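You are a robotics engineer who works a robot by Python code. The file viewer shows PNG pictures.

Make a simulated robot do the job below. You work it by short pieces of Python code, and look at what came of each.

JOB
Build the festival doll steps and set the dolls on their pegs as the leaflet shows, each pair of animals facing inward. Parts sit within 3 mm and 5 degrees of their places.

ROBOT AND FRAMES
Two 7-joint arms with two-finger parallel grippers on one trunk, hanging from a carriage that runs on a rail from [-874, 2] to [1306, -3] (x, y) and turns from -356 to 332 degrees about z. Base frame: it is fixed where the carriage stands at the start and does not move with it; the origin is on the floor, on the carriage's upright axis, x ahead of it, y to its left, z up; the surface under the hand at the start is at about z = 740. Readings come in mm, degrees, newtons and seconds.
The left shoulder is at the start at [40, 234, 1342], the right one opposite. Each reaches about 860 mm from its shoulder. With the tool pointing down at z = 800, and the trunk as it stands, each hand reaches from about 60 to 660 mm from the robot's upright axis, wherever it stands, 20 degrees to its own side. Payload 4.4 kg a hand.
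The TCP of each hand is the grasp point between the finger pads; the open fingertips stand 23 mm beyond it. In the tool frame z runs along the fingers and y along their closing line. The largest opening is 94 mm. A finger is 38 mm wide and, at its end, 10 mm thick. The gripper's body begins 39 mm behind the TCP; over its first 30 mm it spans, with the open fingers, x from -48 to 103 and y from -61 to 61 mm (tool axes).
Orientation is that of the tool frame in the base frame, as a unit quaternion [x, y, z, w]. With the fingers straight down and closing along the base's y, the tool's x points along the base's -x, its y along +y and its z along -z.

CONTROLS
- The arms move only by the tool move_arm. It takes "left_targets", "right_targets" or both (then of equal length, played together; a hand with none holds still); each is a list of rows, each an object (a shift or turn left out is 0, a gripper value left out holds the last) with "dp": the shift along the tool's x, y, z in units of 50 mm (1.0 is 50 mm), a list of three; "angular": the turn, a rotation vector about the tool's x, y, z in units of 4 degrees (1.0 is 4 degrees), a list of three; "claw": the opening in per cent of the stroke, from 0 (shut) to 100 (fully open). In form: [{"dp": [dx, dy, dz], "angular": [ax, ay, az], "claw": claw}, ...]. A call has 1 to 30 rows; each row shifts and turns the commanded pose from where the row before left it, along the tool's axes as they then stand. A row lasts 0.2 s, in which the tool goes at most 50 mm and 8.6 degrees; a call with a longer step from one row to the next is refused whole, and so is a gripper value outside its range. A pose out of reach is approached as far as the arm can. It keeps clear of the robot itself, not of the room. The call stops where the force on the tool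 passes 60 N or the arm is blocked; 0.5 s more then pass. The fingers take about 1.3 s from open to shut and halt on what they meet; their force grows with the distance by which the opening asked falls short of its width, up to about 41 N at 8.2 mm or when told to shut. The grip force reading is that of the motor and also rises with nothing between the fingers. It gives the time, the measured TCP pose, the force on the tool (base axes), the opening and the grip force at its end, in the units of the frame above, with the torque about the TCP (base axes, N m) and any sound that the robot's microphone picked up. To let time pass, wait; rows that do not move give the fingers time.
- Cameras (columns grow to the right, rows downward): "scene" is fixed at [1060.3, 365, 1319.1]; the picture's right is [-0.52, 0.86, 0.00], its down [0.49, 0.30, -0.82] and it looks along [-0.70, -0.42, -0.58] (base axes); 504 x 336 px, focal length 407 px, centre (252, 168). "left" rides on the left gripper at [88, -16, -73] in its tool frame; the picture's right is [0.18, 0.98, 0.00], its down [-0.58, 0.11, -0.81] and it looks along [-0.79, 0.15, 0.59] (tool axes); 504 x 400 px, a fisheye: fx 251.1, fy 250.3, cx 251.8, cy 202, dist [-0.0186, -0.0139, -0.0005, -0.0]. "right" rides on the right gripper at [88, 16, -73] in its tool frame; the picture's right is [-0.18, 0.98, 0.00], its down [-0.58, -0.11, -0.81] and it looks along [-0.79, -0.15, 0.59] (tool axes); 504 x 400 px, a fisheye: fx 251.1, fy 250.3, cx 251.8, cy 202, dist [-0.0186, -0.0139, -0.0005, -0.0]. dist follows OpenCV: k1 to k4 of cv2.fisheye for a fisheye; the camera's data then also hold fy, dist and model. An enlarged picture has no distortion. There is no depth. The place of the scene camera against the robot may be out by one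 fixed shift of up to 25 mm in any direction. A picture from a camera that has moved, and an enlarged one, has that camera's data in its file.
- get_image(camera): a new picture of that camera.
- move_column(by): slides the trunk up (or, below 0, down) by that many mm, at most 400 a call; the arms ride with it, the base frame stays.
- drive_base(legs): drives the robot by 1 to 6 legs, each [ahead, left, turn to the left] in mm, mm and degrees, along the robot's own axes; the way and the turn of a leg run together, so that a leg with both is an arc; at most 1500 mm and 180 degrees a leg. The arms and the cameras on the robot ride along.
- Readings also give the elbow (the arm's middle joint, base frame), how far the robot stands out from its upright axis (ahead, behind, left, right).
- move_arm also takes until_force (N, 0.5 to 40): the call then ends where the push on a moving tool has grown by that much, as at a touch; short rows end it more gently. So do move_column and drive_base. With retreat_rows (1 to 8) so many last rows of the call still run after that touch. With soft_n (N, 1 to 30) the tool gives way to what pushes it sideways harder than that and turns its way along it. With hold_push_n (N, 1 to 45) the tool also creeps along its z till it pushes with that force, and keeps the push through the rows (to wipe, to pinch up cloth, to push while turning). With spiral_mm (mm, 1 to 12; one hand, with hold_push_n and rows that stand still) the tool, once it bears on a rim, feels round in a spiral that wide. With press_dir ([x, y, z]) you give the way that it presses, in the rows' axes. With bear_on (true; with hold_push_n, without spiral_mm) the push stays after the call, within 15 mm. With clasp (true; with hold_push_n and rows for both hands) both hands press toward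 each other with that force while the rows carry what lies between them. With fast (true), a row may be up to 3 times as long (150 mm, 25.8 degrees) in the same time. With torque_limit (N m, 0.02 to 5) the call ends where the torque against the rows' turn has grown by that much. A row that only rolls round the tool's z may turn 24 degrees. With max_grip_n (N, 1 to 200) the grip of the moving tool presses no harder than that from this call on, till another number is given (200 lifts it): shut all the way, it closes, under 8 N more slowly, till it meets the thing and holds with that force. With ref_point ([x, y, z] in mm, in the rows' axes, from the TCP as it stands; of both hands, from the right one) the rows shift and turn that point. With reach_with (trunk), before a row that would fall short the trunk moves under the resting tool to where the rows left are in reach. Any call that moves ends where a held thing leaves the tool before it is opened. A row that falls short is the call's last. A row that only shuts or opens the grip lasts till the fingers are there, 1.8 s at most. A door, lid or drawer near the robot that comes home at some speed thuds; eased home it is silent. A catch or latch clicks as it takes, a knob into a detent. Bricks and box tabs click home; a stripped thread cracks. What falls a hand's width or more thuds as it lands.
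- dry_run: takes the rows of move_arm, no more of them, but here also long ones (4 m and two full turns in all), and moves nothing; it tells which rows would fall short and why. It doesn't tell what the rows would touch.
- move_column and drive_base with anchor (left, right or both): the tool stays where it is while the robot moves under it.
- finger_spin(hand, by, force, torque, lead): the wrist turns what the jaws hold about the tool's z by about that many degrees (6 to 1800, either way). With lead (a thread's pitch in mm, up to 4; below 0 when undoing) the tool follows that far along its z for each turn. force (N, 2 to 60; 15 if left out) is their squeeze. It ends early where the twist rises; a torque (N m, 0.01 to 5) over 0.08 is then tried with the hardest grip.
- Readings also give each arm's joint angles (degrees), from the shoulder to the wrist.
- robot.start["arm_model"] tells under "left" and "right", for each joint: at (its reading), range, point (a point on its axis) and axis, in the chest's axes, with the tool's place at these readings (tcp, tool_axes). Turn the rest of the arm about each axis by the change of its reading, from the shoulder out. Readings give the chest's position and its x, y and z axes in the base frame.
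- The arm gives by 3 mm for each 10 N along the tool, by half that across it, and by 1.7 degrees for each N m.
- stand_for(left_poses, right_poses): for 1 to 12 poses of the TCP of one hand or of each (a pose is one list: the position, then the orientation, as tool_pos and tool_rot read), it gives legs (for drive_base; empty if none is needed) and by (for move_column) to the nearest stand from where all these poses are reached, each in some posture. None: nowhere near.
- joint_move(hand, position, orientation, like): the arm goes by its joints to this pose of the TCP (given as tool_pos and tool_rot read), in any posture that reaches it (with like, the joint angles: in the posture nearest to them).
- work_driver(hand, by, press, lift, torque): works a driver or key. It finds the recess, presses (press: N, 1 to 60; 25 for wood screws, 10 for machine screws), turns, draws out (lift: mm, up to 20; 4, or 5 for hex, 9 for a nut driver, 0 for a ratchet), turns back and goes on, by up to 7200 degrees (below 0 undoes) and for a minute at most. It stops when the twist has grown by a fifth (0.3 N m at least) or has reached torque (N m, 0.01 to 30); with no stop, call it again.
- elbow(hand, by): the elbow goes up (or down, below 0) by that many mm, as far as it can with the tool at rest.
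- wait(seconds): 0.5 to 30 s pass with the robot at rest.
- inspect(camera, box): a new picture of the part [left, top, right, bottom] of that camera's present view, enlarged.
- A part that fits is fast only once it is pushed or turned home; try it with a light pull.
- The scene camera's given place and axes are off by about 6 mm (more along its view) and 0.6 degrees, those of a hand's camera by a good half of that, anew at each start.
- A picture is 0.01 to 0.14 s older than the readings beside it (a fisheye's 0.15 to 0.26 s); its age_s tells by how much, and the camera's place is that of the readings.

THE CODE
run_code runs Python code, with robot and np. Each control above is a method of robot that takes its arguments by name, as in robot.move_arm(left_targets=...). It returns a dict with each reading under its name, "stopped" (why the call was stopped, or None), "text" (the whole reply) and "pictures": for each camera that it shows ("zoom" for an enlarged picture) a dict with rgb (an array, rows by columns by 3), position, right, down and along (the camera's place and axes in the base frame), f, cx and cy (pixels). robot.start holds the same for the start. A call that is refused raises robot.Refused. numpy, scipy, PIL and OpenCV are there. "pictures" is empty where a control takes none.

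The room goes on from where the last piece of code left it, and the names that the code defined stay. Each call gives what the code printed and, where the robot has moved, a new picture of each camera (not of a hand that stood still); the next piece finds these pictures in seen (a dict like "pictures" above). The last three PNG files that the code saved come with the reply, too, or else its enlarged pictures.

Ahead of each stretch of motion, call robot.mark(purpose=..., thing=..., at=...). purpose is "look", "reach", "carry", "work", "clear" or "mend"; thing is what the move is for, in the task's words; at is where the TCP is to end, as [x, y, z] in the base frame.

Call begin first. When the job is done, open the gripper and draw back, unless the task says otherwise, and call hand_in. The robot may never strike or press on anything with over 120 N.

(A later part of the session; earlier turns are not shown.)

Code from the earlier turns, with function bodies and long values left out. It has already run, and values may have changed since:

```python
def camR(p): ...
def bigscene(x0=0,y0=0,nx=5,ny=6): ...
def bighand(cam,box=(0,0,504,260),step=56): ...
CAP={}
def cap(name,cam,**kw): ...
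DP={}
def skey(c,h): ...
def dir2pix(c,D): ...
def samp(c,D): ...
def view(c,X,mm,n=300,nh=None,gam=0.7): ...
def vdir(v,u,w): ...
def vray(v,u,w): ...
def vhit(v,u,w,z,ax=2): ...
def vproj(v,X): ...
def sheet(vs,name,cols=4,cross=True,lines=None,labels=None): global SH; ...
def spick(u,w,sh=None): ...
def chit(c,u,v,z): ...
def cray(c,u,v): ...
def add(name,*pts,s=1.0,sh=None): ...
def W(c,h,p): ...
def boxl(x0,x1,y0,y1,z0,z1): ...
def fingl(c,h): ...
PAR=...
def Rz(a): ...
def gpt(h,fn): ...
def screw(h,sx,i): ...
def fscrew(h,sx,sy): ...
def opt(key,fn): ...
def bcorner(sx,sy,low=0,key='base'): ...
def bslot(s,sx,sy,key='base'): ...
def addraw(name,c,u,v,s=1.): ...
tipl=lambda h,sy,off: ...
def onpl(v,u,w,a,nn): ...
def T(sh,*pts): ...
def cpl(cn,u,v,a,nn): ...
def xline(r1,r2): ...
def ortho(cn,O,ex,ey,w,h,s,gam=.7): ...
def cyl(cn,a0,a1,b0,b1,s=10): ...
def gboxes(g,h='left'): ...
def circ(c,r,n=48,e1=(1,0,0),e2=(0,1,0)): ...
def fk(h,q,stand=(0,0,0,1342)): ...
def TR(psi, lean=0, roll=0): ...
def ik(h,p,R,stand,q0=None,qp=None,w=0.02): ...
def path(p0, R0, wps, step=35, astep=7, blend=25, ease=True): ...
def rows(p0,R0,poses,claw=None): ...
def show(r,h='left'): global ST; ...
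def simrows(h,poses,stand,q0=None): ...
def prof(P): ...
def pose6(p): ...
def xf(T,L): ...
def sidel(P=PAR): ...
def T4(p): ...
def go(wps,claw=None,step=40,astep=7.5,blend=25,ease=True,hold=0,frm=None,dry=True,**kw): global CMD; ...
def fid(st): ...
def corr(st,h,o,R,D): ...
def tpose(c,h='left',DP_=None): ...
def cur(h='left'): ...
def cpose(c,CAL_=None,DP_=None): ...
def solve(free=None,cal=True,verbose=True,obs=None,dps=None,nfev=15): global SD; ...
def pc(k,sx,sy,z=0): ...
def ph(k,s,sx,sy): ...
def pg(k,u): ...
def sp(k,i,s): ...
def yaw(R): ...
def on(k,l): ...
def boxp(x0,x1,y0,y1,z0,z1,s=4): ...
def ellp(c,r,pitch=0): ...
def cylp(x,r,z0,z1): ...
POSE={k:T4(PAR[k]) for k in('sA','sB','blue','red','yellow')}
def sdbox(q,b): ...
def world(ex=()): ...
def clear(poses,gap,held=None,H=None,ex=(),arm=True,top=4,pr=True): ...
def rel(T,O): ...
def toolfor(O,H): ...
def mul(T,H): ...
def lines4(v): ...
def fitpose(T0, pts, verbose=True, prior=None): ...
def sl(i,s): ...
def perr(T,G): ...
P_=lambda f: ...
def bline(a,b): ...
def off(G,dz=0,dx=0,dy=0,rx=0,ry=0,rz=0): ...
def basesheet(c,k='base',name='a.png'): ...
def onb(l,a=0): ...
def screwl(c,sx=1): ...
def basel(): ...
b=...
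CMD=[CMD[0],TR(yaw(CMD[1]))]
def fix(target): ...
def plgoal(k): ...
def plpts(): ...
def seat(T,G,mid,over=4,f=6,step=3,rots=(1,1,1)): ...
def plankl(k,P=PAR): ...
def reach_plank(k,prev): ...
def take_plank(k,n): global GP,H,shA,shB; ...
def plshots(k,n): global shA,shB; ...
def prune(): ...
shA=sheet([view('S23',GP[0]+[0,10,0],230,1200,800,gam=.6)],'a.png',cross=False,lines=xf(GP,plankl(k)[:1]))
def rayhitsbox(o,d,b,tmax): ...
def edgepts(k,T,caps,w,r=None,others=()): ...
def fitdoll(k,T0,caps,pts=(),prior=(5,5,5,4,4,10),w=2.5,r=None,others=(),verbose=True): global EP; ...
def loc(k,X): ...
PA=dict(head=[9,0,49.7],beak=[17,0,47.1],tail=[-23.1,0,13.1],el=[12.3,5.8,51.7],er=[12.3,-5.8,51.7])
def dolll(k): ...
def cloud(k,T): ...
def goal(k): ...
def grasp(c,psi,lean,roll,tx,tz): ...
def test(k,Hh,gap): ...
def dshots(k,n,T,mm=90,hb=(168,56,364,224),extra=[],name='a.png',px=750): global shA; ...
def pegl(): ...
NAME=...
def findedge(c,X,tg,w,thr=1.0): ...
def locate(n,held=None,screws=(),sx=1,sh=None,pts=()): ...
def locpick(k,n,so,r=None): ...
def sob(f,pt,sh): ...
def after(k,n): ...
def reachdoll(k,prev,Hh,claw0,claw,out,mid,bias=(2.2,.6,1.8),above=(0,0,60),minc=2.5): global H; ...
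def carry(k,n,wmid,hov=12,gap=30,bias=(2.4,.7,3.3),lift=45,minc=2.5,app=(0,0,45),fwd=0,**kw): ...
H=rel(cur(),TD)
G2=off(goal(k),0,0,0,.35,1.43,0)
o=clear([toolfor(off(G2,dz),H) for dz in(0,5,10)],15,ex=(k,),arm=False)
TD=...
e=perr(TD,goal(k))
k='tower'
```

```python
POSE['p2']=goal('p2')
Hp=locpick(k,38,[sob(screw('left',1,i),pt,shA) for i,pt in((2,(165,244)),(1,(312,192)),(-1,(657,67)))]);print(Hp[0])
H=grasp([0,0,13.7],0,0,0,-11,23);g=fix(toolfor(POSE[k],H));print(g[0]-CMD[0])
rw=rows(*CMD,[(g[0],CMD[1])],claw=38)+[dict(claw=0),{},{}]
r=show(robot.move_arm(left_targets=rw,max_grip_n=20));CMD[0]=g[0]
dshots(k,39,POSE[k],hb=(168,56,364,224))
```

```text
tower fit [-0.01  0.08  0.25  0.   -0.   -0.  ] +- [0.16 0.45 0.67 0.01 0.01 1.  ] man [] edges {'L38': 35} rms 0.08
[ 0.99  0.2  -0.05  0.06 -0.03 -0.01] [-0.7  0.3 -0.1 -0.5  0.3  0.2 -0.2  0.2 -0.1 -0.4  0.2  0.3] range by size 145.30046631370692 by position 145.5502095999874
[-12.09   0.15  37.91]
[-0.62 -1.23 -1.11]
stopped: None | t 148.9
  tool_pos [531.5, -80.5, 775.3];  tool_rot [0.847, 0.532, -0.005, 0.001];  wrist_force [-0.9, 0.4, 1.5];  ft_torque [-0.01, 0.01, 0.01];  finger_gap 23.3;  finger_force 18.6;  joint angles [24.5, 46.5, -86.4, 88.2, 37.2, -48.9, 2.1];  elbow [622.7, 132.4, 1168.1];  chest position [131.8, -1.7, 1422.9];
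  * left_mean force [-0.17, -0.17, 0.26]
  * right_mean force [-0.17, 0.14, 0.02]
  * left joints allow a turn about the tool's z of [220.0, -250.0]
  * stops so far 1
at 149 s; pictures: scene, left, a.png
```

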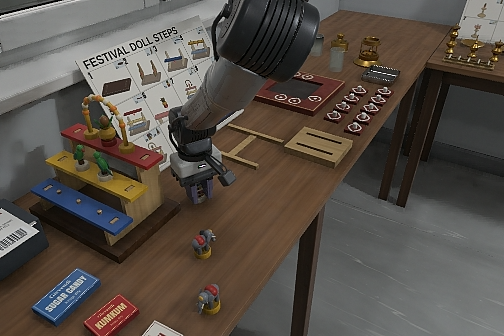

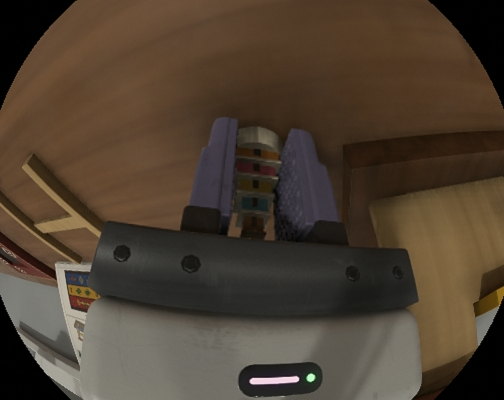

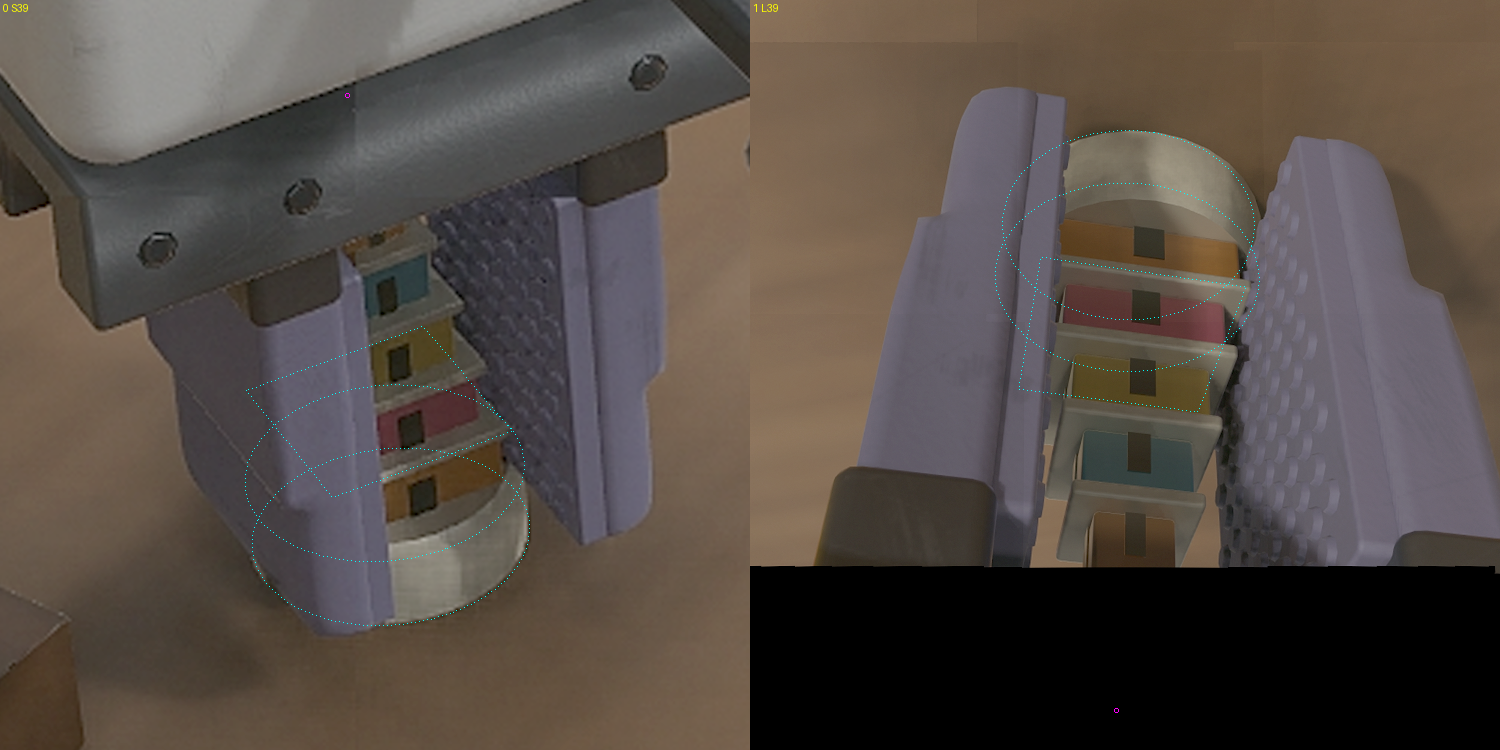

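```python
H=(np.array([-11.3,0,37.3]),H[1])
carry(k,40,lambda tp,tR:[([600,-35,905],TR(45)),([745,-85,905],TR(15)),(tp+[35,15,45],tR)],gap=23.3,app=(14,0,22),fwd=1.5,lift=55,bias=(2.2,1.2,2.2),hov=13)
```

```text
clear [(('bbox', 'p1'), (7.3, 55)), (('bbox', 'p2'), (7.7, 55)), (('rail', 'red'), (10.9, 5)), (('tower', 'blue'), (13.0, 55)), (('tower', 'yellow'), (14.1, 55)), (('body', 'red'), (18.0, 1)), (('rail', 'sB'), (20.5, 4)), (('fing', 'yellow'), (20.9, 55)), (('body', 'sB'), (24.7, 0))] ('q', array([  49.,   40.,  -89.,   58.,   75.,  -52., -100.]))
stopped: None | t 152.8
  tool_pos [729.1, -226.5, 854.9];  tool_rot [1.0, 0.005, -0.001, 0.003];  wrist_force [0.3, -0.7, -0.2];  ft_torque [-0.03, -0.03, 0.01];  finger_gap 23.3;  finger_force 18.7;  joint angles [49.3, 39.8, -89.6, 57.8, 75.2, -51.6, -99.6];  elbow [656.8, 17.0, 1221.9];  chest position [131.8, -1.7, 1423.1];
  * left_mean force [-0.07, 0.31, -0.74]
  * right_mean force [0.09, 0.04, -0.43]
  * left joints allow a turn about the tool's z of [70.0, -280.0]
  * stops so far 1
  rows 19 err [-4.19 -2.23 -1.97] [-0.29  0.14  0.08]
at 153 s; pictures: scene, left, a.png
```

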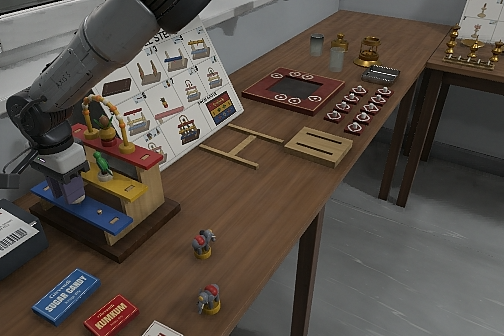

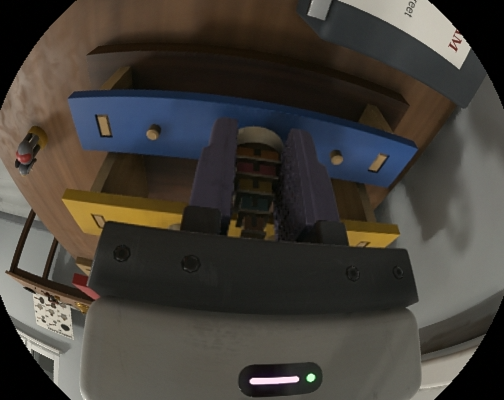

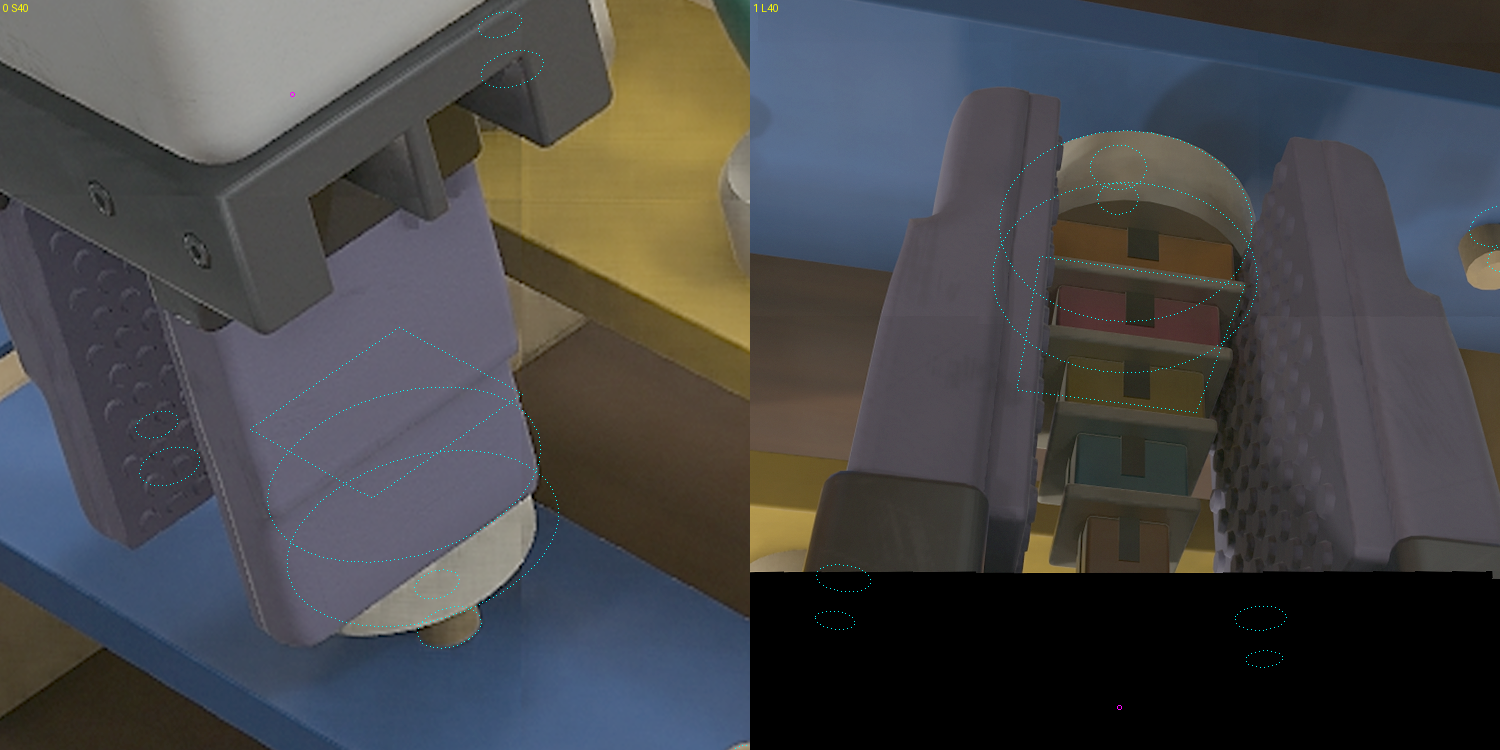

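```python
DP[skey(CAP['L40'],'left')]=np.array([2.8,0,0,0,0,0.])
locate(40,k,[(-1,(102,198)),(-2,(197,250))])
TD=fitdoll(k,mul(cur(),H),('S40','L40'),prior=(1.5,1.5,1.5,.7,.7,1),w=1.5)
e=perr(TD,goal(k));print(e,perr(cur(),CMD));H=rel(cur(),TD)
for gp in(23,42): clear([toolfor(off(goal(k),dz),H) for dz in(0,5,10)],gp,ex=(k,),arm=False)
sheet([view(c+'40',TD[0]+[0,0,5],m,700,500,gam=.65) for c,m in(('S',60),('L',170))],'a.png',cross=False,lines=lambda v:xf(TD,dolll(k)[:1])+pegl());
```

```text
locate [ 1.49 -1.53 -1.99 -0.17 -0.42 -0.01] +- [0.17 0.32 0.24 0.05 0.09 0.05] n 94 med 0.26 scr [ 0.6  0.  -0.4  0.1 -0.1  0.1]
tower fit [ 0.79 -0.23  0.74  0.68 -0.08  0.01] +- [0.28 0.28 0.28 0.87 0.66 1.  ] man [] edges {'S40': 17, 'L40': 15} rms 0.35
[ 1.97 -3.11 11.92  0.22 -0.36  0.07] [-2.7  -3.76 -3.97 -0.46 -0.28  0.07]
clear [(('bbox', 'p2'), (4.8, 0)), (('bbox', 'p1'), (5.9, 2)), (('fing', 'blue'), (13.3, 0)), (('fing', 'yellow'), (18.6, 0))] 
clear [(('bbox', 'p2'), (4.8, 0)), (('bbox', 'p1'), (5.9, 2)), (('fing', 'blue'), (13.2, 0)), (('fing', 'yellow'), (18.6, 0))]
at 153 s; pictures: a.png
```

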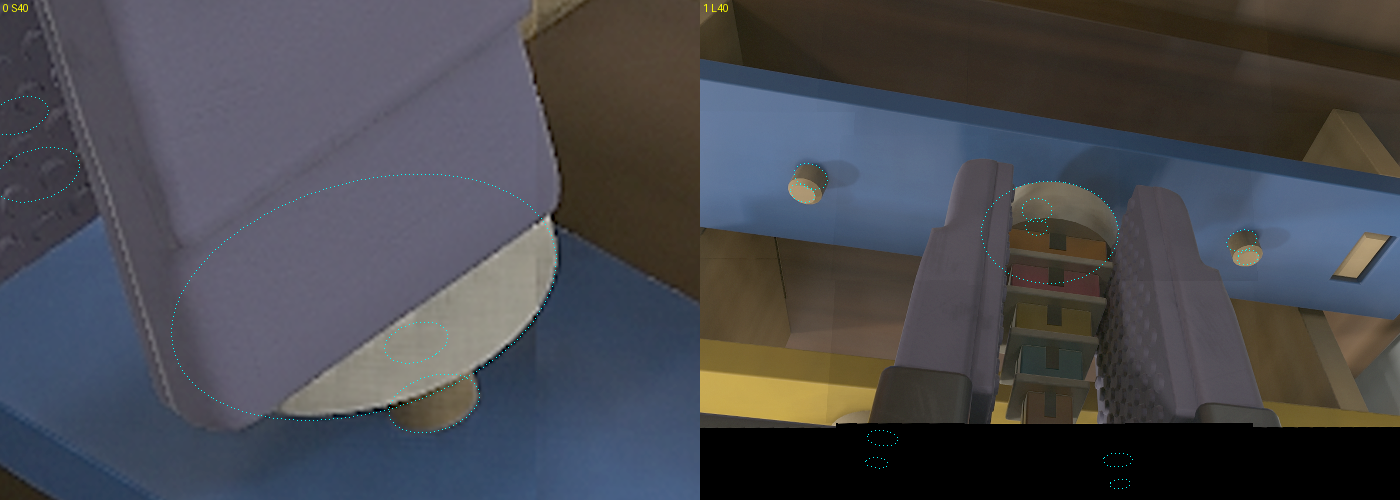

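```python
seat(TD,goal(k),10,over=3,f=3.5,step=2,rots=(0,0,0))
dshots(k,41,goal(k),mm=100,hb=(112,56,448,224))
```

```text
stopped: stopped in row 8 (left hand): the force on the tool changed by as much as was asked; the commanded pose now lies on the row's line, as far along as the tool got | t 154.9
  tool_pos [729.0, -222.2, 845.3];  tool_rot [1.0, 0.005, -0.001, 0.003];  wrist_force [-0.1, 0.1, 0.9];  ft_torque [-0.01, -0.04, -0.01];  finger_gap 23.2;  finger_force 18.5;  joint angles [48.4, 39.3, -89.4, 56.9, 75.0, -50.8, -100.0];  elbow [654.9, 17.7, 1218.6];  chest position [131.7, -1.7, 1423.0];
  * left joints allow a turn about the tool's z of [70.0, -280.0]
  * stops so far 1
  * stopped in row 8 (left hand) the force on the tool changed by as much as was asked; the commanded pose now lies on the row's line, as far along as the tool got
  rows 11 err [-2.33 -1.03  3.35] [-0.29  0.14  0.08]
height over seat by readings 4.3
at 155 s; pictures: scene, left, a.png
```

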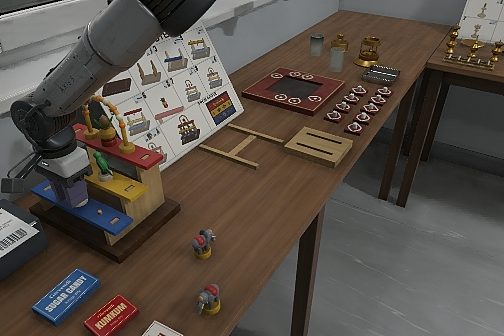

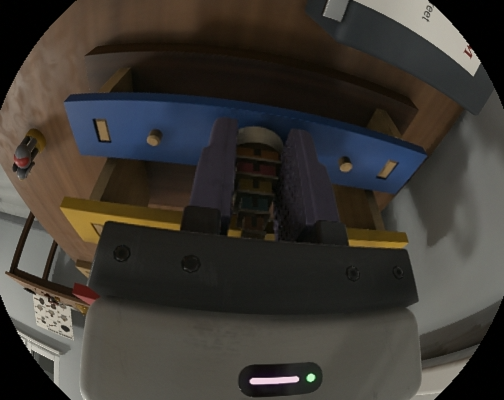

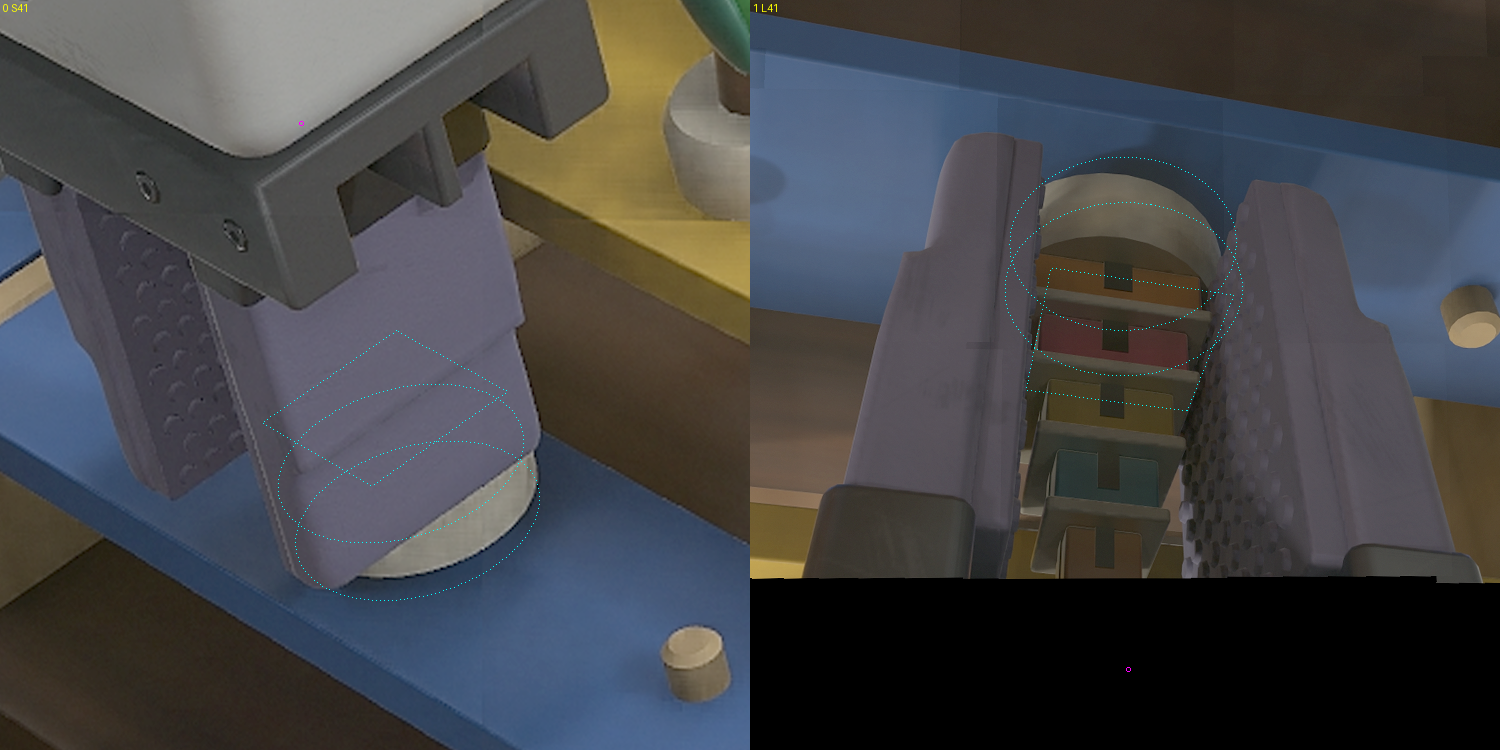

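```python
locate(41,k,[(-1,(148,186)),(-2,(235,235))])
TD=fitdoll(k,mul(cur(),H),('S41','L41'),prior=(1.,1.,1.,.7,.7,1),w=1.5)
e=perr(TD,goal(k));print(e,perr(cur(),CMD))
clear([cur()],23,ex=(k,),arm=True,top=6)
cap('S41b','scene',x0=10,y0=70,nx=2,ny=3)
sheet([view('S41b',[680,-215,910],200,1100,1100,gam=.6)],'a.png',cross=False,lines=xf(POSE['p2'],dolll('p2'))+xf(POSE['arch'],dolll('arch')));
```

```text
locate [-1.31 -3.55 -1.49 -0.18 -0.03  0.05] +- [0.23 0.42 0.32 0.05 0.08 0.05] n 83 med 0.12 scr [ 0.1  0.1 -0.3  0.4 -0.4  0.2]
tower fit [-0.06  0.04 -0.31 -0.36  0.02  0.  ] +- [0.25 0.25 0.24 0.69 0.64 1.  ] man [] edges {'S41': 17, 'L41': 15} rms 0.18
[-1.25 -0.8   2.59 -0.15  0.05  0.13] [-3.64 -4.58 -5.46 -0.47  0.11  0.13]
clear [(('bbox', 'p1'), (4.4, 0)), (('bbox', 'p2'), (4.4, 0)), (('fing', 'blue'), (16.2, 0)), (('fing', 'yellow'), (17.4, 0)), (('rail', 'p1'), (22.7, 0)), (('rail', 'p2'), (23.0, 0))] ('q', array([  48.,   39.,  -89.,   56.,   75.,  -51., -100.]))
at 155 s; pictures: a.png
```

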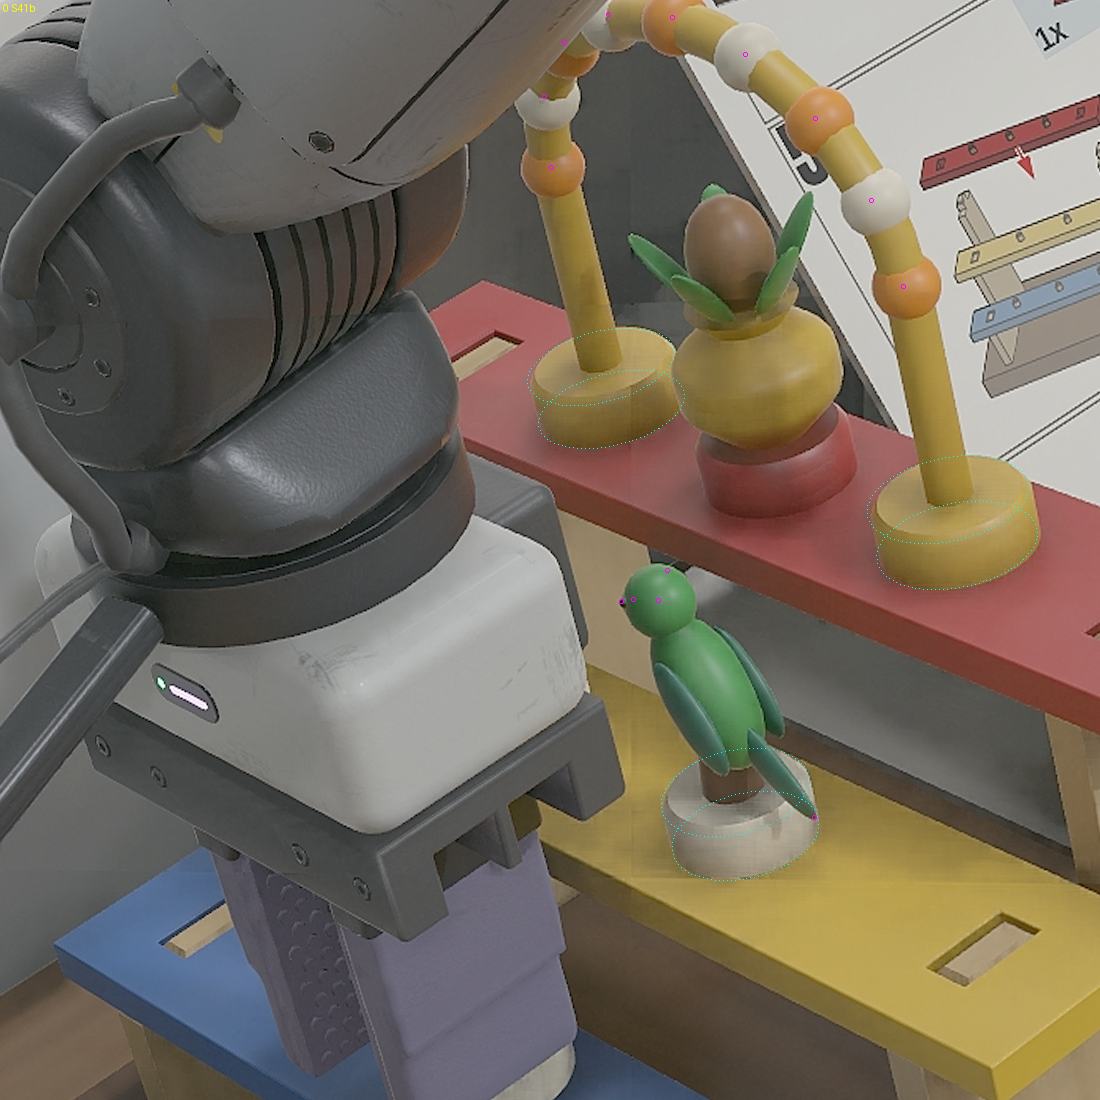

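```python
seat(TD,off(goal(k),0,-.2,-.2),2,over=3.5,f=5,step=1.5,rots=(0,0,0))
dshots(k,42,goal(k),mm=100,hb=(112,56,448,224))
```

```text
stopped: stopped in row 6 (left hand): the force on the tool changed by as much as was asked; the commanded pose now lies on the row's line, as far along as the tool got | t 156.7
  tool_pos [730.7, -223.2, 841.7];  tool_rot [1.0, 0.005, -0.001, 0.003];  wrist_force [0.5, -0.3, -0.4];  ft_torque [-0.01, 0.04, 0.04];  finger_gap 23.2;  finger_force 18.4;  joint angles [48.0, 38.6, -89.1, 55.4, 75.4, -50.4, -100.9];  elbow [649.1, 17.2, 1212.0];  chest position [131.8, -1.8, 1423.0];
  * left joints allow a turn about the tool's z of [70.0, -280.0]
  * stops so far 1
  * stopped in row 6 (left hand) the force on the tool changed by as much as was asked; the commanded pose now lies on the row's line, as far along as the tool got
  rows 7 err [-1.68 -2.63 -1.48] [-0.29  0.14  0.08]
height over seat by readings 0.5
at 157 s; pictures: scene, left, a.png
```

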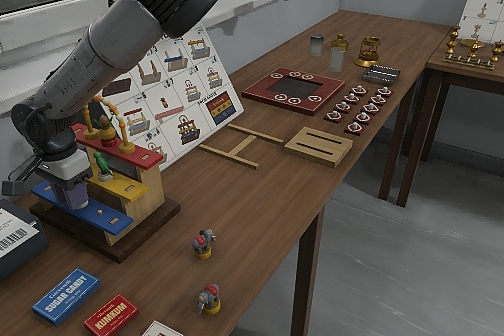

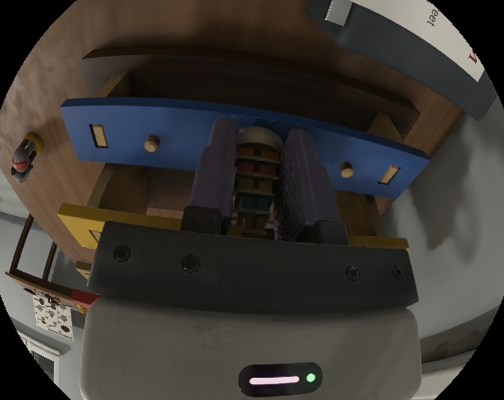

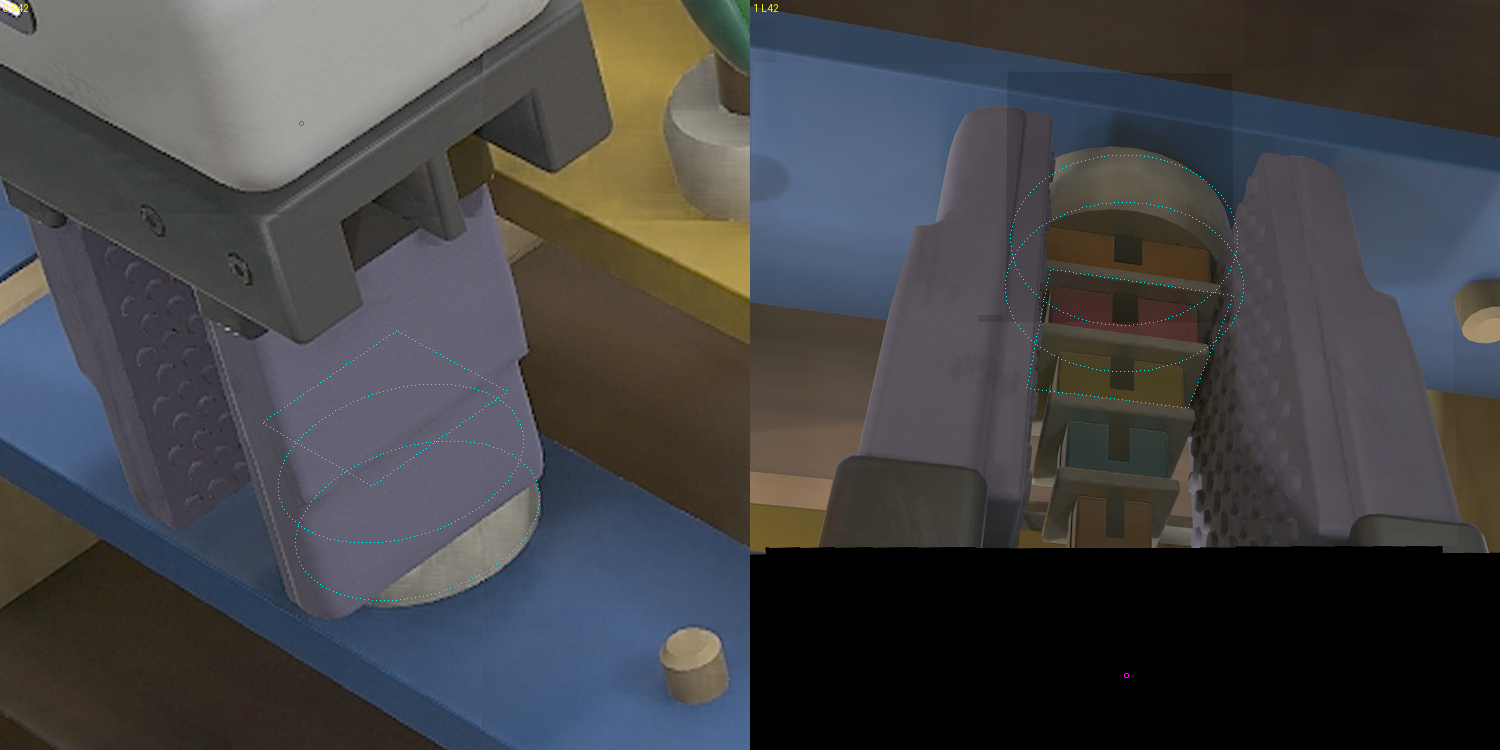

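```python
locate(42,k,[(-1,(153,220)),(-2,(240,269))])
TD=fitdoll(k,mul(cur(),H),('S42','L42'),prior=(1.,1.,1.,.7,.7,1),w=1.5)
e=perr(TD,goal(k));print(e,perr(cur(),CMD));assert abs(e[2])<1.8
def goal(k):
    pl,u,a=dict(pot=('red',0,18),arch=('red',0,90),p1=('yellow',-32,90),p2=('yellow',32,-90),tower=('blue',0,0),e2=('blue',-58,90),e1=('blue',58,-90))[k]
    return mul(POSE[pl],(np.array([u,0,0.]),Rz(a-90)))
NAME.update(e2='first elephant',e1='second elephant')
POSE[k]=TD;HP=rel(cur(),TD);k='e2';b=-perr(cur(),CMD)[:3]
reachdoll(k,'tower',grasp([-3,0,34],0,0,0,10,15),42,48,[np.array([25,0,25]),np.array([45,10,65])],[([765,-60,905],TR(0))],bias=b+[0,-1.5,-.5],above=(0,-10,70))
dshots(k,43,POSE[k],hb=(168,56,364,224))
cap('S43b','scene',x0=35,y0=160,nx=1,ny=1);shB=sheet([view('S43b',POSE['blue'][0]+[0,0,30],90,600,600)],'b.png',cross=False,lines=xf(goal('tower'),dolll('tower'))+xf(goal('p1'),dolll('p1')));
```

```text
locate [-2.72 -2.8  -2.69 -0.19  0.11 -0.03] +- [0.26 0.47 0.36 0.06 0.11 0.06] n 77 med 0.14 scr [ 0.5 -0.5  0.3  0.7 -0.7  0.5]
tower fit [ 0.08  0.02 -0.11 -1.31  0.15  0.  ] +- [0.25 0.27 0.26 1.13 0.67 1.  ] man [] edges {'S42': 17, 'L42': 16} rms 0.41
[-0.9  -1.05 -1.98 -1.1   0.32  0.05] [-4.4  -5.43 -8.15 -0.47  0.25  0.05]
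Traceback (most recent call last):
  File "code97", line 3, in <module>
    e=perr(TD,goal(k));print(e,perr(cur(),CMD));assert abs(e[2])<1.8
                                                       ^^^^^^^^^^^^^
AssertionError
at 157 s; pictures: none, as the robot has not moved
```

```python
DP[skey(CAP['L42'],'left')]=np.array([-1.3,-.7,-.8,0,0,0])
def goal(k):
    pl,u,a=dict(pot=('red',0,18),arch=('red',0,90),p1=('yellow',-32,90),p2=('yellow',32,-90),tower=('blue',0,0),e2=('blue',-58,90),e1=('blue',58,-90))[k]
    return mul(POSE[pl],(np.array([u,0,0.]),Rz(a-90)))
NAME.update(e2='first elephant',e1='second elephant')
POSE[k]=goal(k);HP=rel(cur(),POSE[k]);k='e2';print(-perr(cur(),CMD)[:3])
reachdoll(k,'tower',grasp([-3,0,34],0,0,0,10,15),42,48,[np.array([25,0,25]),np.array([45,10,65])],[([765,-60,905],TR(0))],bias=np.array([2,1.2,5.3]),above=(0,-10,70))
dshots(k,43,POSE[k],hb=(168,56,364,224))
cap('S43b','scene',x0=35,y0=160,nx=1,ny=1);shB=sheet([view('S43b',POSE['blue'][0]+[0,0,30],90,600,600)],'b.png',cross=False,lines=xf(goal('tower'),dolll('tower'))+xf(goal('p1'),dolll('p1')));
```

```text
[2.98 3.33 6.26]
clear [(('fing', 'tower'), (3.7, 0)), (('bbox', 'p2'), (7.0, 0)), (('bbox', 'p1'), (8.1, 0)), (('rail', 'tower'), (11.5, 0))] 
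clear [(('fing', 'e2'), (7.8, 46)), (('grip', 'table'), (25.3, 49)), (('fing', 'tower'), (32.3, 0)), (('rail', 'e2'), (39.6, 49)), (('bbox', 'e2'), (56.9, 49)), (('fing', 'printer'), (59.9, 0))] ('q', array([  28.,   65.,  -97.,   72.,   76.,  -22., -106.]))
stopped: None | t 161.0
  tool_pos [724.3, 99.7, 783.2];  tool_rot [1.0, -0.012, -0.003, 0.007];  wrist_force [-1.3, 0.0, 0.0];  ft_torque [0.0, -0.01, 0.02];  finger_gap 45.1;  finger_force 0.1;  joint angles [26.9, 64.1, -96.7, 70.6, 78.0, -20.8, -108.4];  elbow [666.2, 201.3, 1248.5];  chest position [131.9, -1.8, 1423.9];
  * left_mean force [0.25, -0.27, -0.41]
  * right_mean force [0.13, 0.03, 0.43]
  * left joints allow a turn about the tool's z of [70.0, -290.0]
  * stops so far 1
to grasp [-0.48 -2.29 -4.97 -0.74  0.38 -0.03]
at 161 s; pictures: scene, left, a.png, b.png
```

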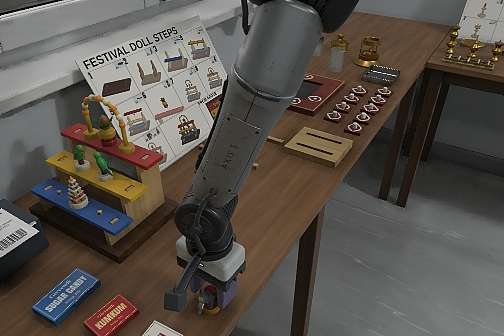

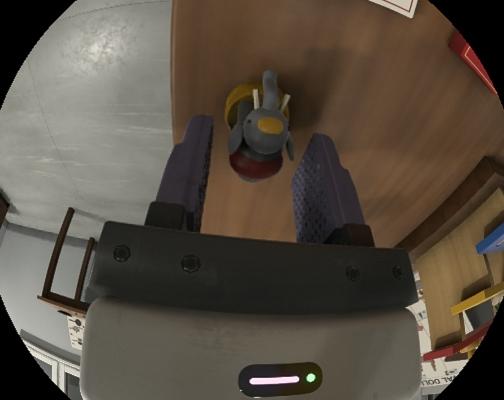

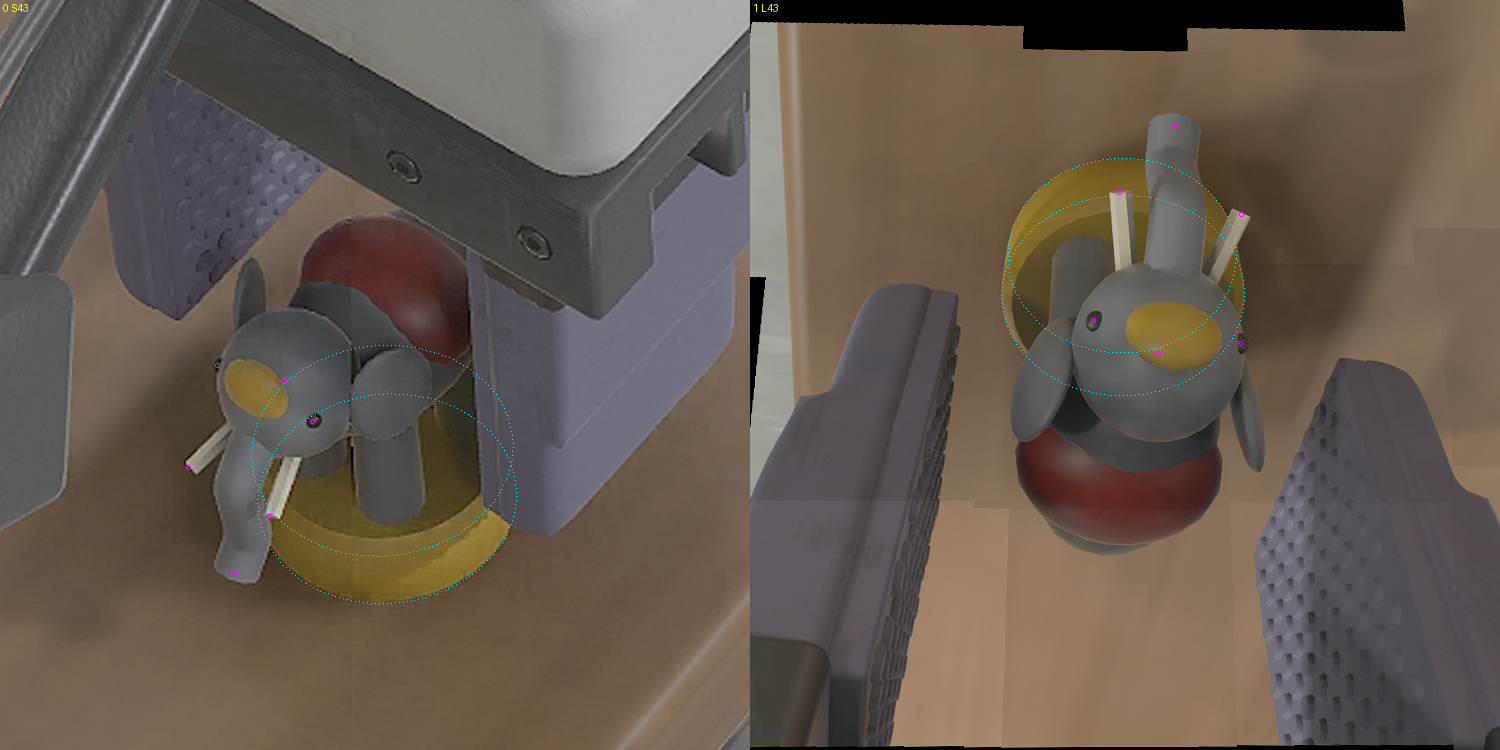

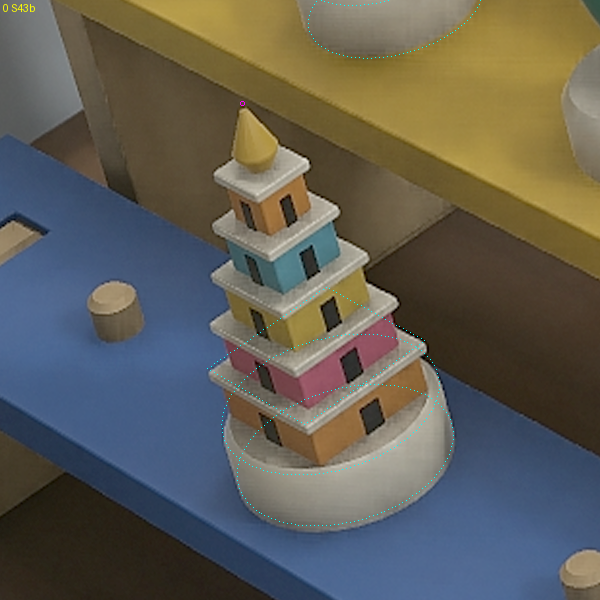

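```python
Hp=locpick(k,43,[sob(screw('left',1,i),pt,shA) for i,pt in((-1,(403,166)),(-2,(534,242)))])
g=fix(toolfor(POSE[k],H));print(perr(g,CMD))
rw=rows(*CMD,[g],claw=40)+[dict(claw=0),{},{}]
r=show(robot.move_arm(left_targets=rw,max_grip_n=20));CMD[:]=g
print(perr(cur(),CMD))
dshots(k,44,POSE[k],hb=(168,56,364,224))
```

```text
e2 fit [ 0.98  0.12  1.36 -0.   -0.    0.  ] +- [0.32 0.09 0.74 0.01 0.01 1.  ] man [] edges {'L43': 29} rms 0.28
[ 0.36 -0.04  0.48  0.03  0.07 -0.03] [-0.2 -0.7  0.2 -0.1 -0.5  0.4 -0.2 -0.7  0.5] range by size 133.68563286248937 by position 135.36016151030435
[ 0.11  2.33  4.49  0.71 -0.45  0.06]
stopped: None | t 162.9
  tool_pos [724.2, 101.7, 789.2];  tool_rot [1.0, -0.013, 0.003, -0.002];  wrist_force [1.0, -0.1, 0.2];  ft_torque [0.01, -0.02, 0.0];  finger_gap 20.6;  finger_force 19.7;  joint angles [27.2, 64.9, -96.8, 72.2, 73.8, -21.9, -104.2];  elbow [667.2, 202.8, 1255.9];  chest position [131.8, -1.7, 1423.9];
  * left_mean force [-0.31, 0.23, -0.05]
  * right_mean force [-0.01, -0.1, 0.01]
  * left joints allow a turn about the tool's z of [70.0, -290.0]
  * stops so far 1
[-2.69 -3.83 -8.76 -0.43  0.13 -0.21]
at 163 s; pictures: scene, left, a.png
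```

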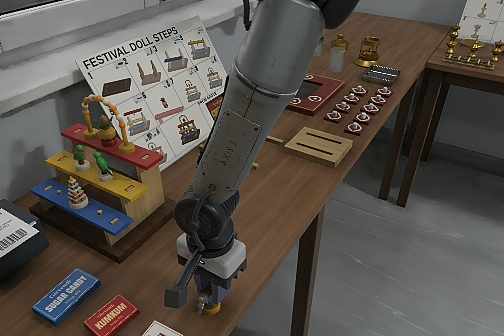

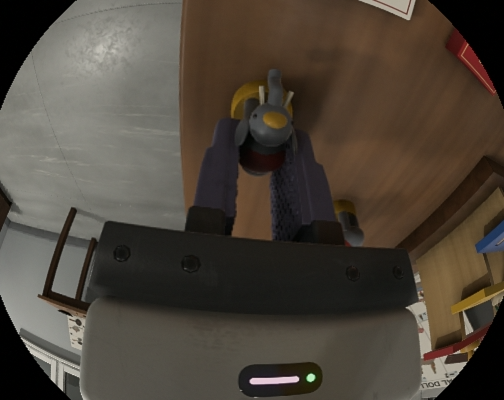

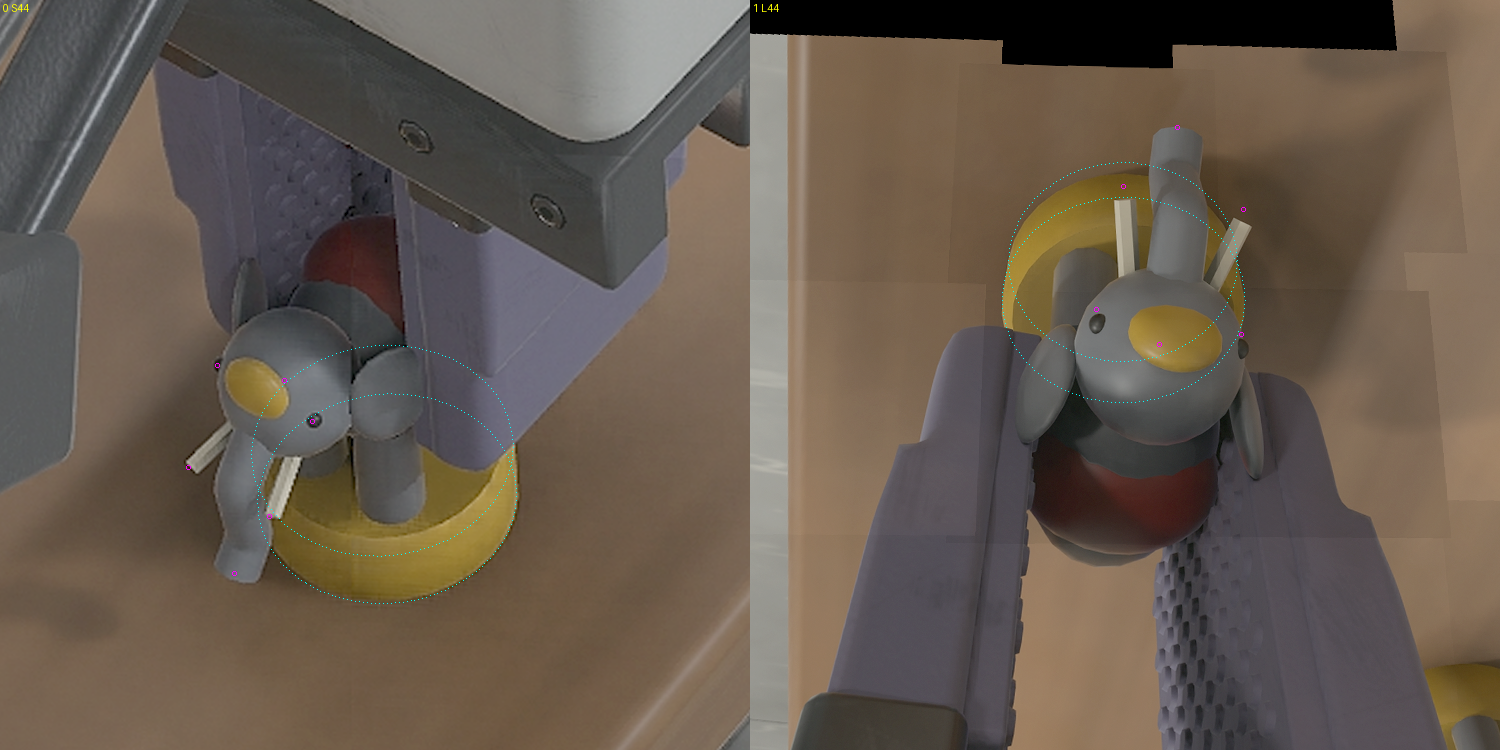

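```python
carry(k,45,lambda tp,tR:[([765,-60,920],TR(42)),(tp+[52,45,60],TR(88)),(tp+[35,2,42],tR)],gap=20.6,app=(12,0,26),fwd=2,lift=70,bias=(3,4,8.5),hov=14)
```

```text
clear [(('fing', 'yellow'), (8.7, 60)), (('fing', 'sA'), (11.3, 60)), (('e2', 'blue'), (14.0, 60)), (('e2', 'yellow'), (16.0, 60)), (('rail', 'p1'), (17.2, 60)), (('e2', 'tower'), (20.3, 60)), (('e2', 'sA'), (21.1, 60)), (('fing', 'p1'), (21.9, 60)), (('cam', 'p2'), (26.6, 60))] ('q', array([ 50.,  30., -80.,  47.,  71., -59., -14.]))
stopped: None | t 167.4
  tool_pos [720.5, -292.6, 870.5];  tool_rot [0.703, 0.711, -0.003, -0.001];  wrist_force [0.1, 0.1, -0.3];  ft_torque [-0.03, -0.01, 0.0];  finger_gap 20.6;  finger_force 18.7;  joint angles [49.7, 30.9, -80.2, 48.4, 71.2, -58.7, -12.9];  elbow [630.0, -32.2, 1207.0];  chest position [131.9, -1.7, 1422.9];
  * left_mean force [-0.07, 0.01, -0.52]
  * right_mean force [0.14, 0.14, 0.11]
  * left joints allow a turn about the tool's z of [160.0, -190.0]
  * stops so far 1
  rows 22 err [-3.4  -0.05 -5.43] [-0.11  0.35  0.16]
at 167 s; pictures: scene, left, a.png
```

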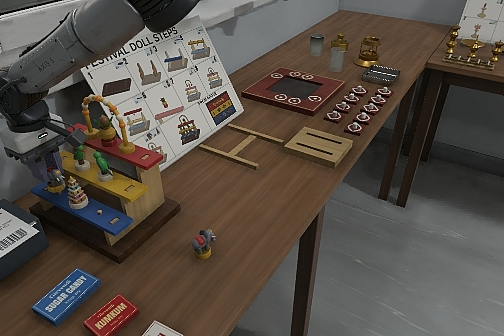

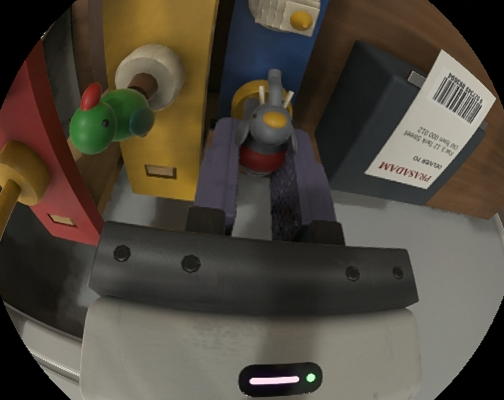

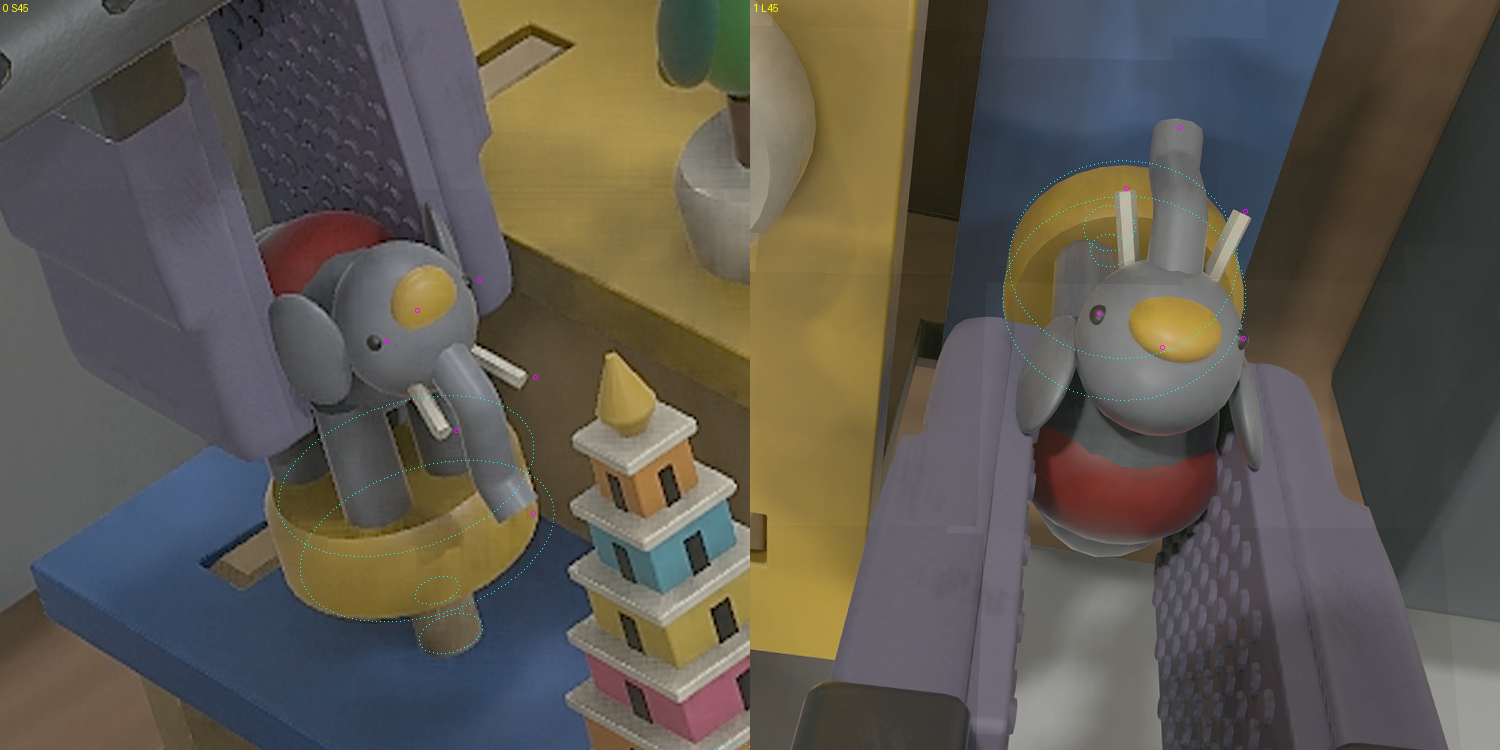

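```python
POSE['tower']=fitdoll('tower',goal('tower'),('S43b',),prior=(3,3,.01,.01,.01,2),w=1.5);print(perr(POSE['tower'],goal('tower')))
def lmsheet(n):
    global shB
    o,R=cpose(CAP['S0']);X=W('L%d'%n,'left',[27,0,-48]);u,v=dir2pix(CAP['S0'],(X-o)@R)
    cap('S%ds'%n,'scene',x0=int(max(u/6-42,0)),y0=int(v/6-28),nx=1,ny=1);cap('L%dw'%n,'left',box=(364,0,504,200))
    shB=sheet([view('S%ds'%n,X,90,600,500,gam=.6),view('L%dw'%n,PAR['lab'],50,600,500)],'b.png',cross=False,lines=screwl('L%d'%n)+[[PAR['lab']]])
lmsheet(45)
```

```text
tower fit [ 1.04  1.65  0.    0.   -0.   -0.  ] +- [0.08 0.11 0.01 0.01 0.01 2.  ] man [] edges {'S43b': 39} rms 0.2
[ 1.04  1.65  0.    0.   -0.   -0.  ]
at 167 s; pictures: b.png
```

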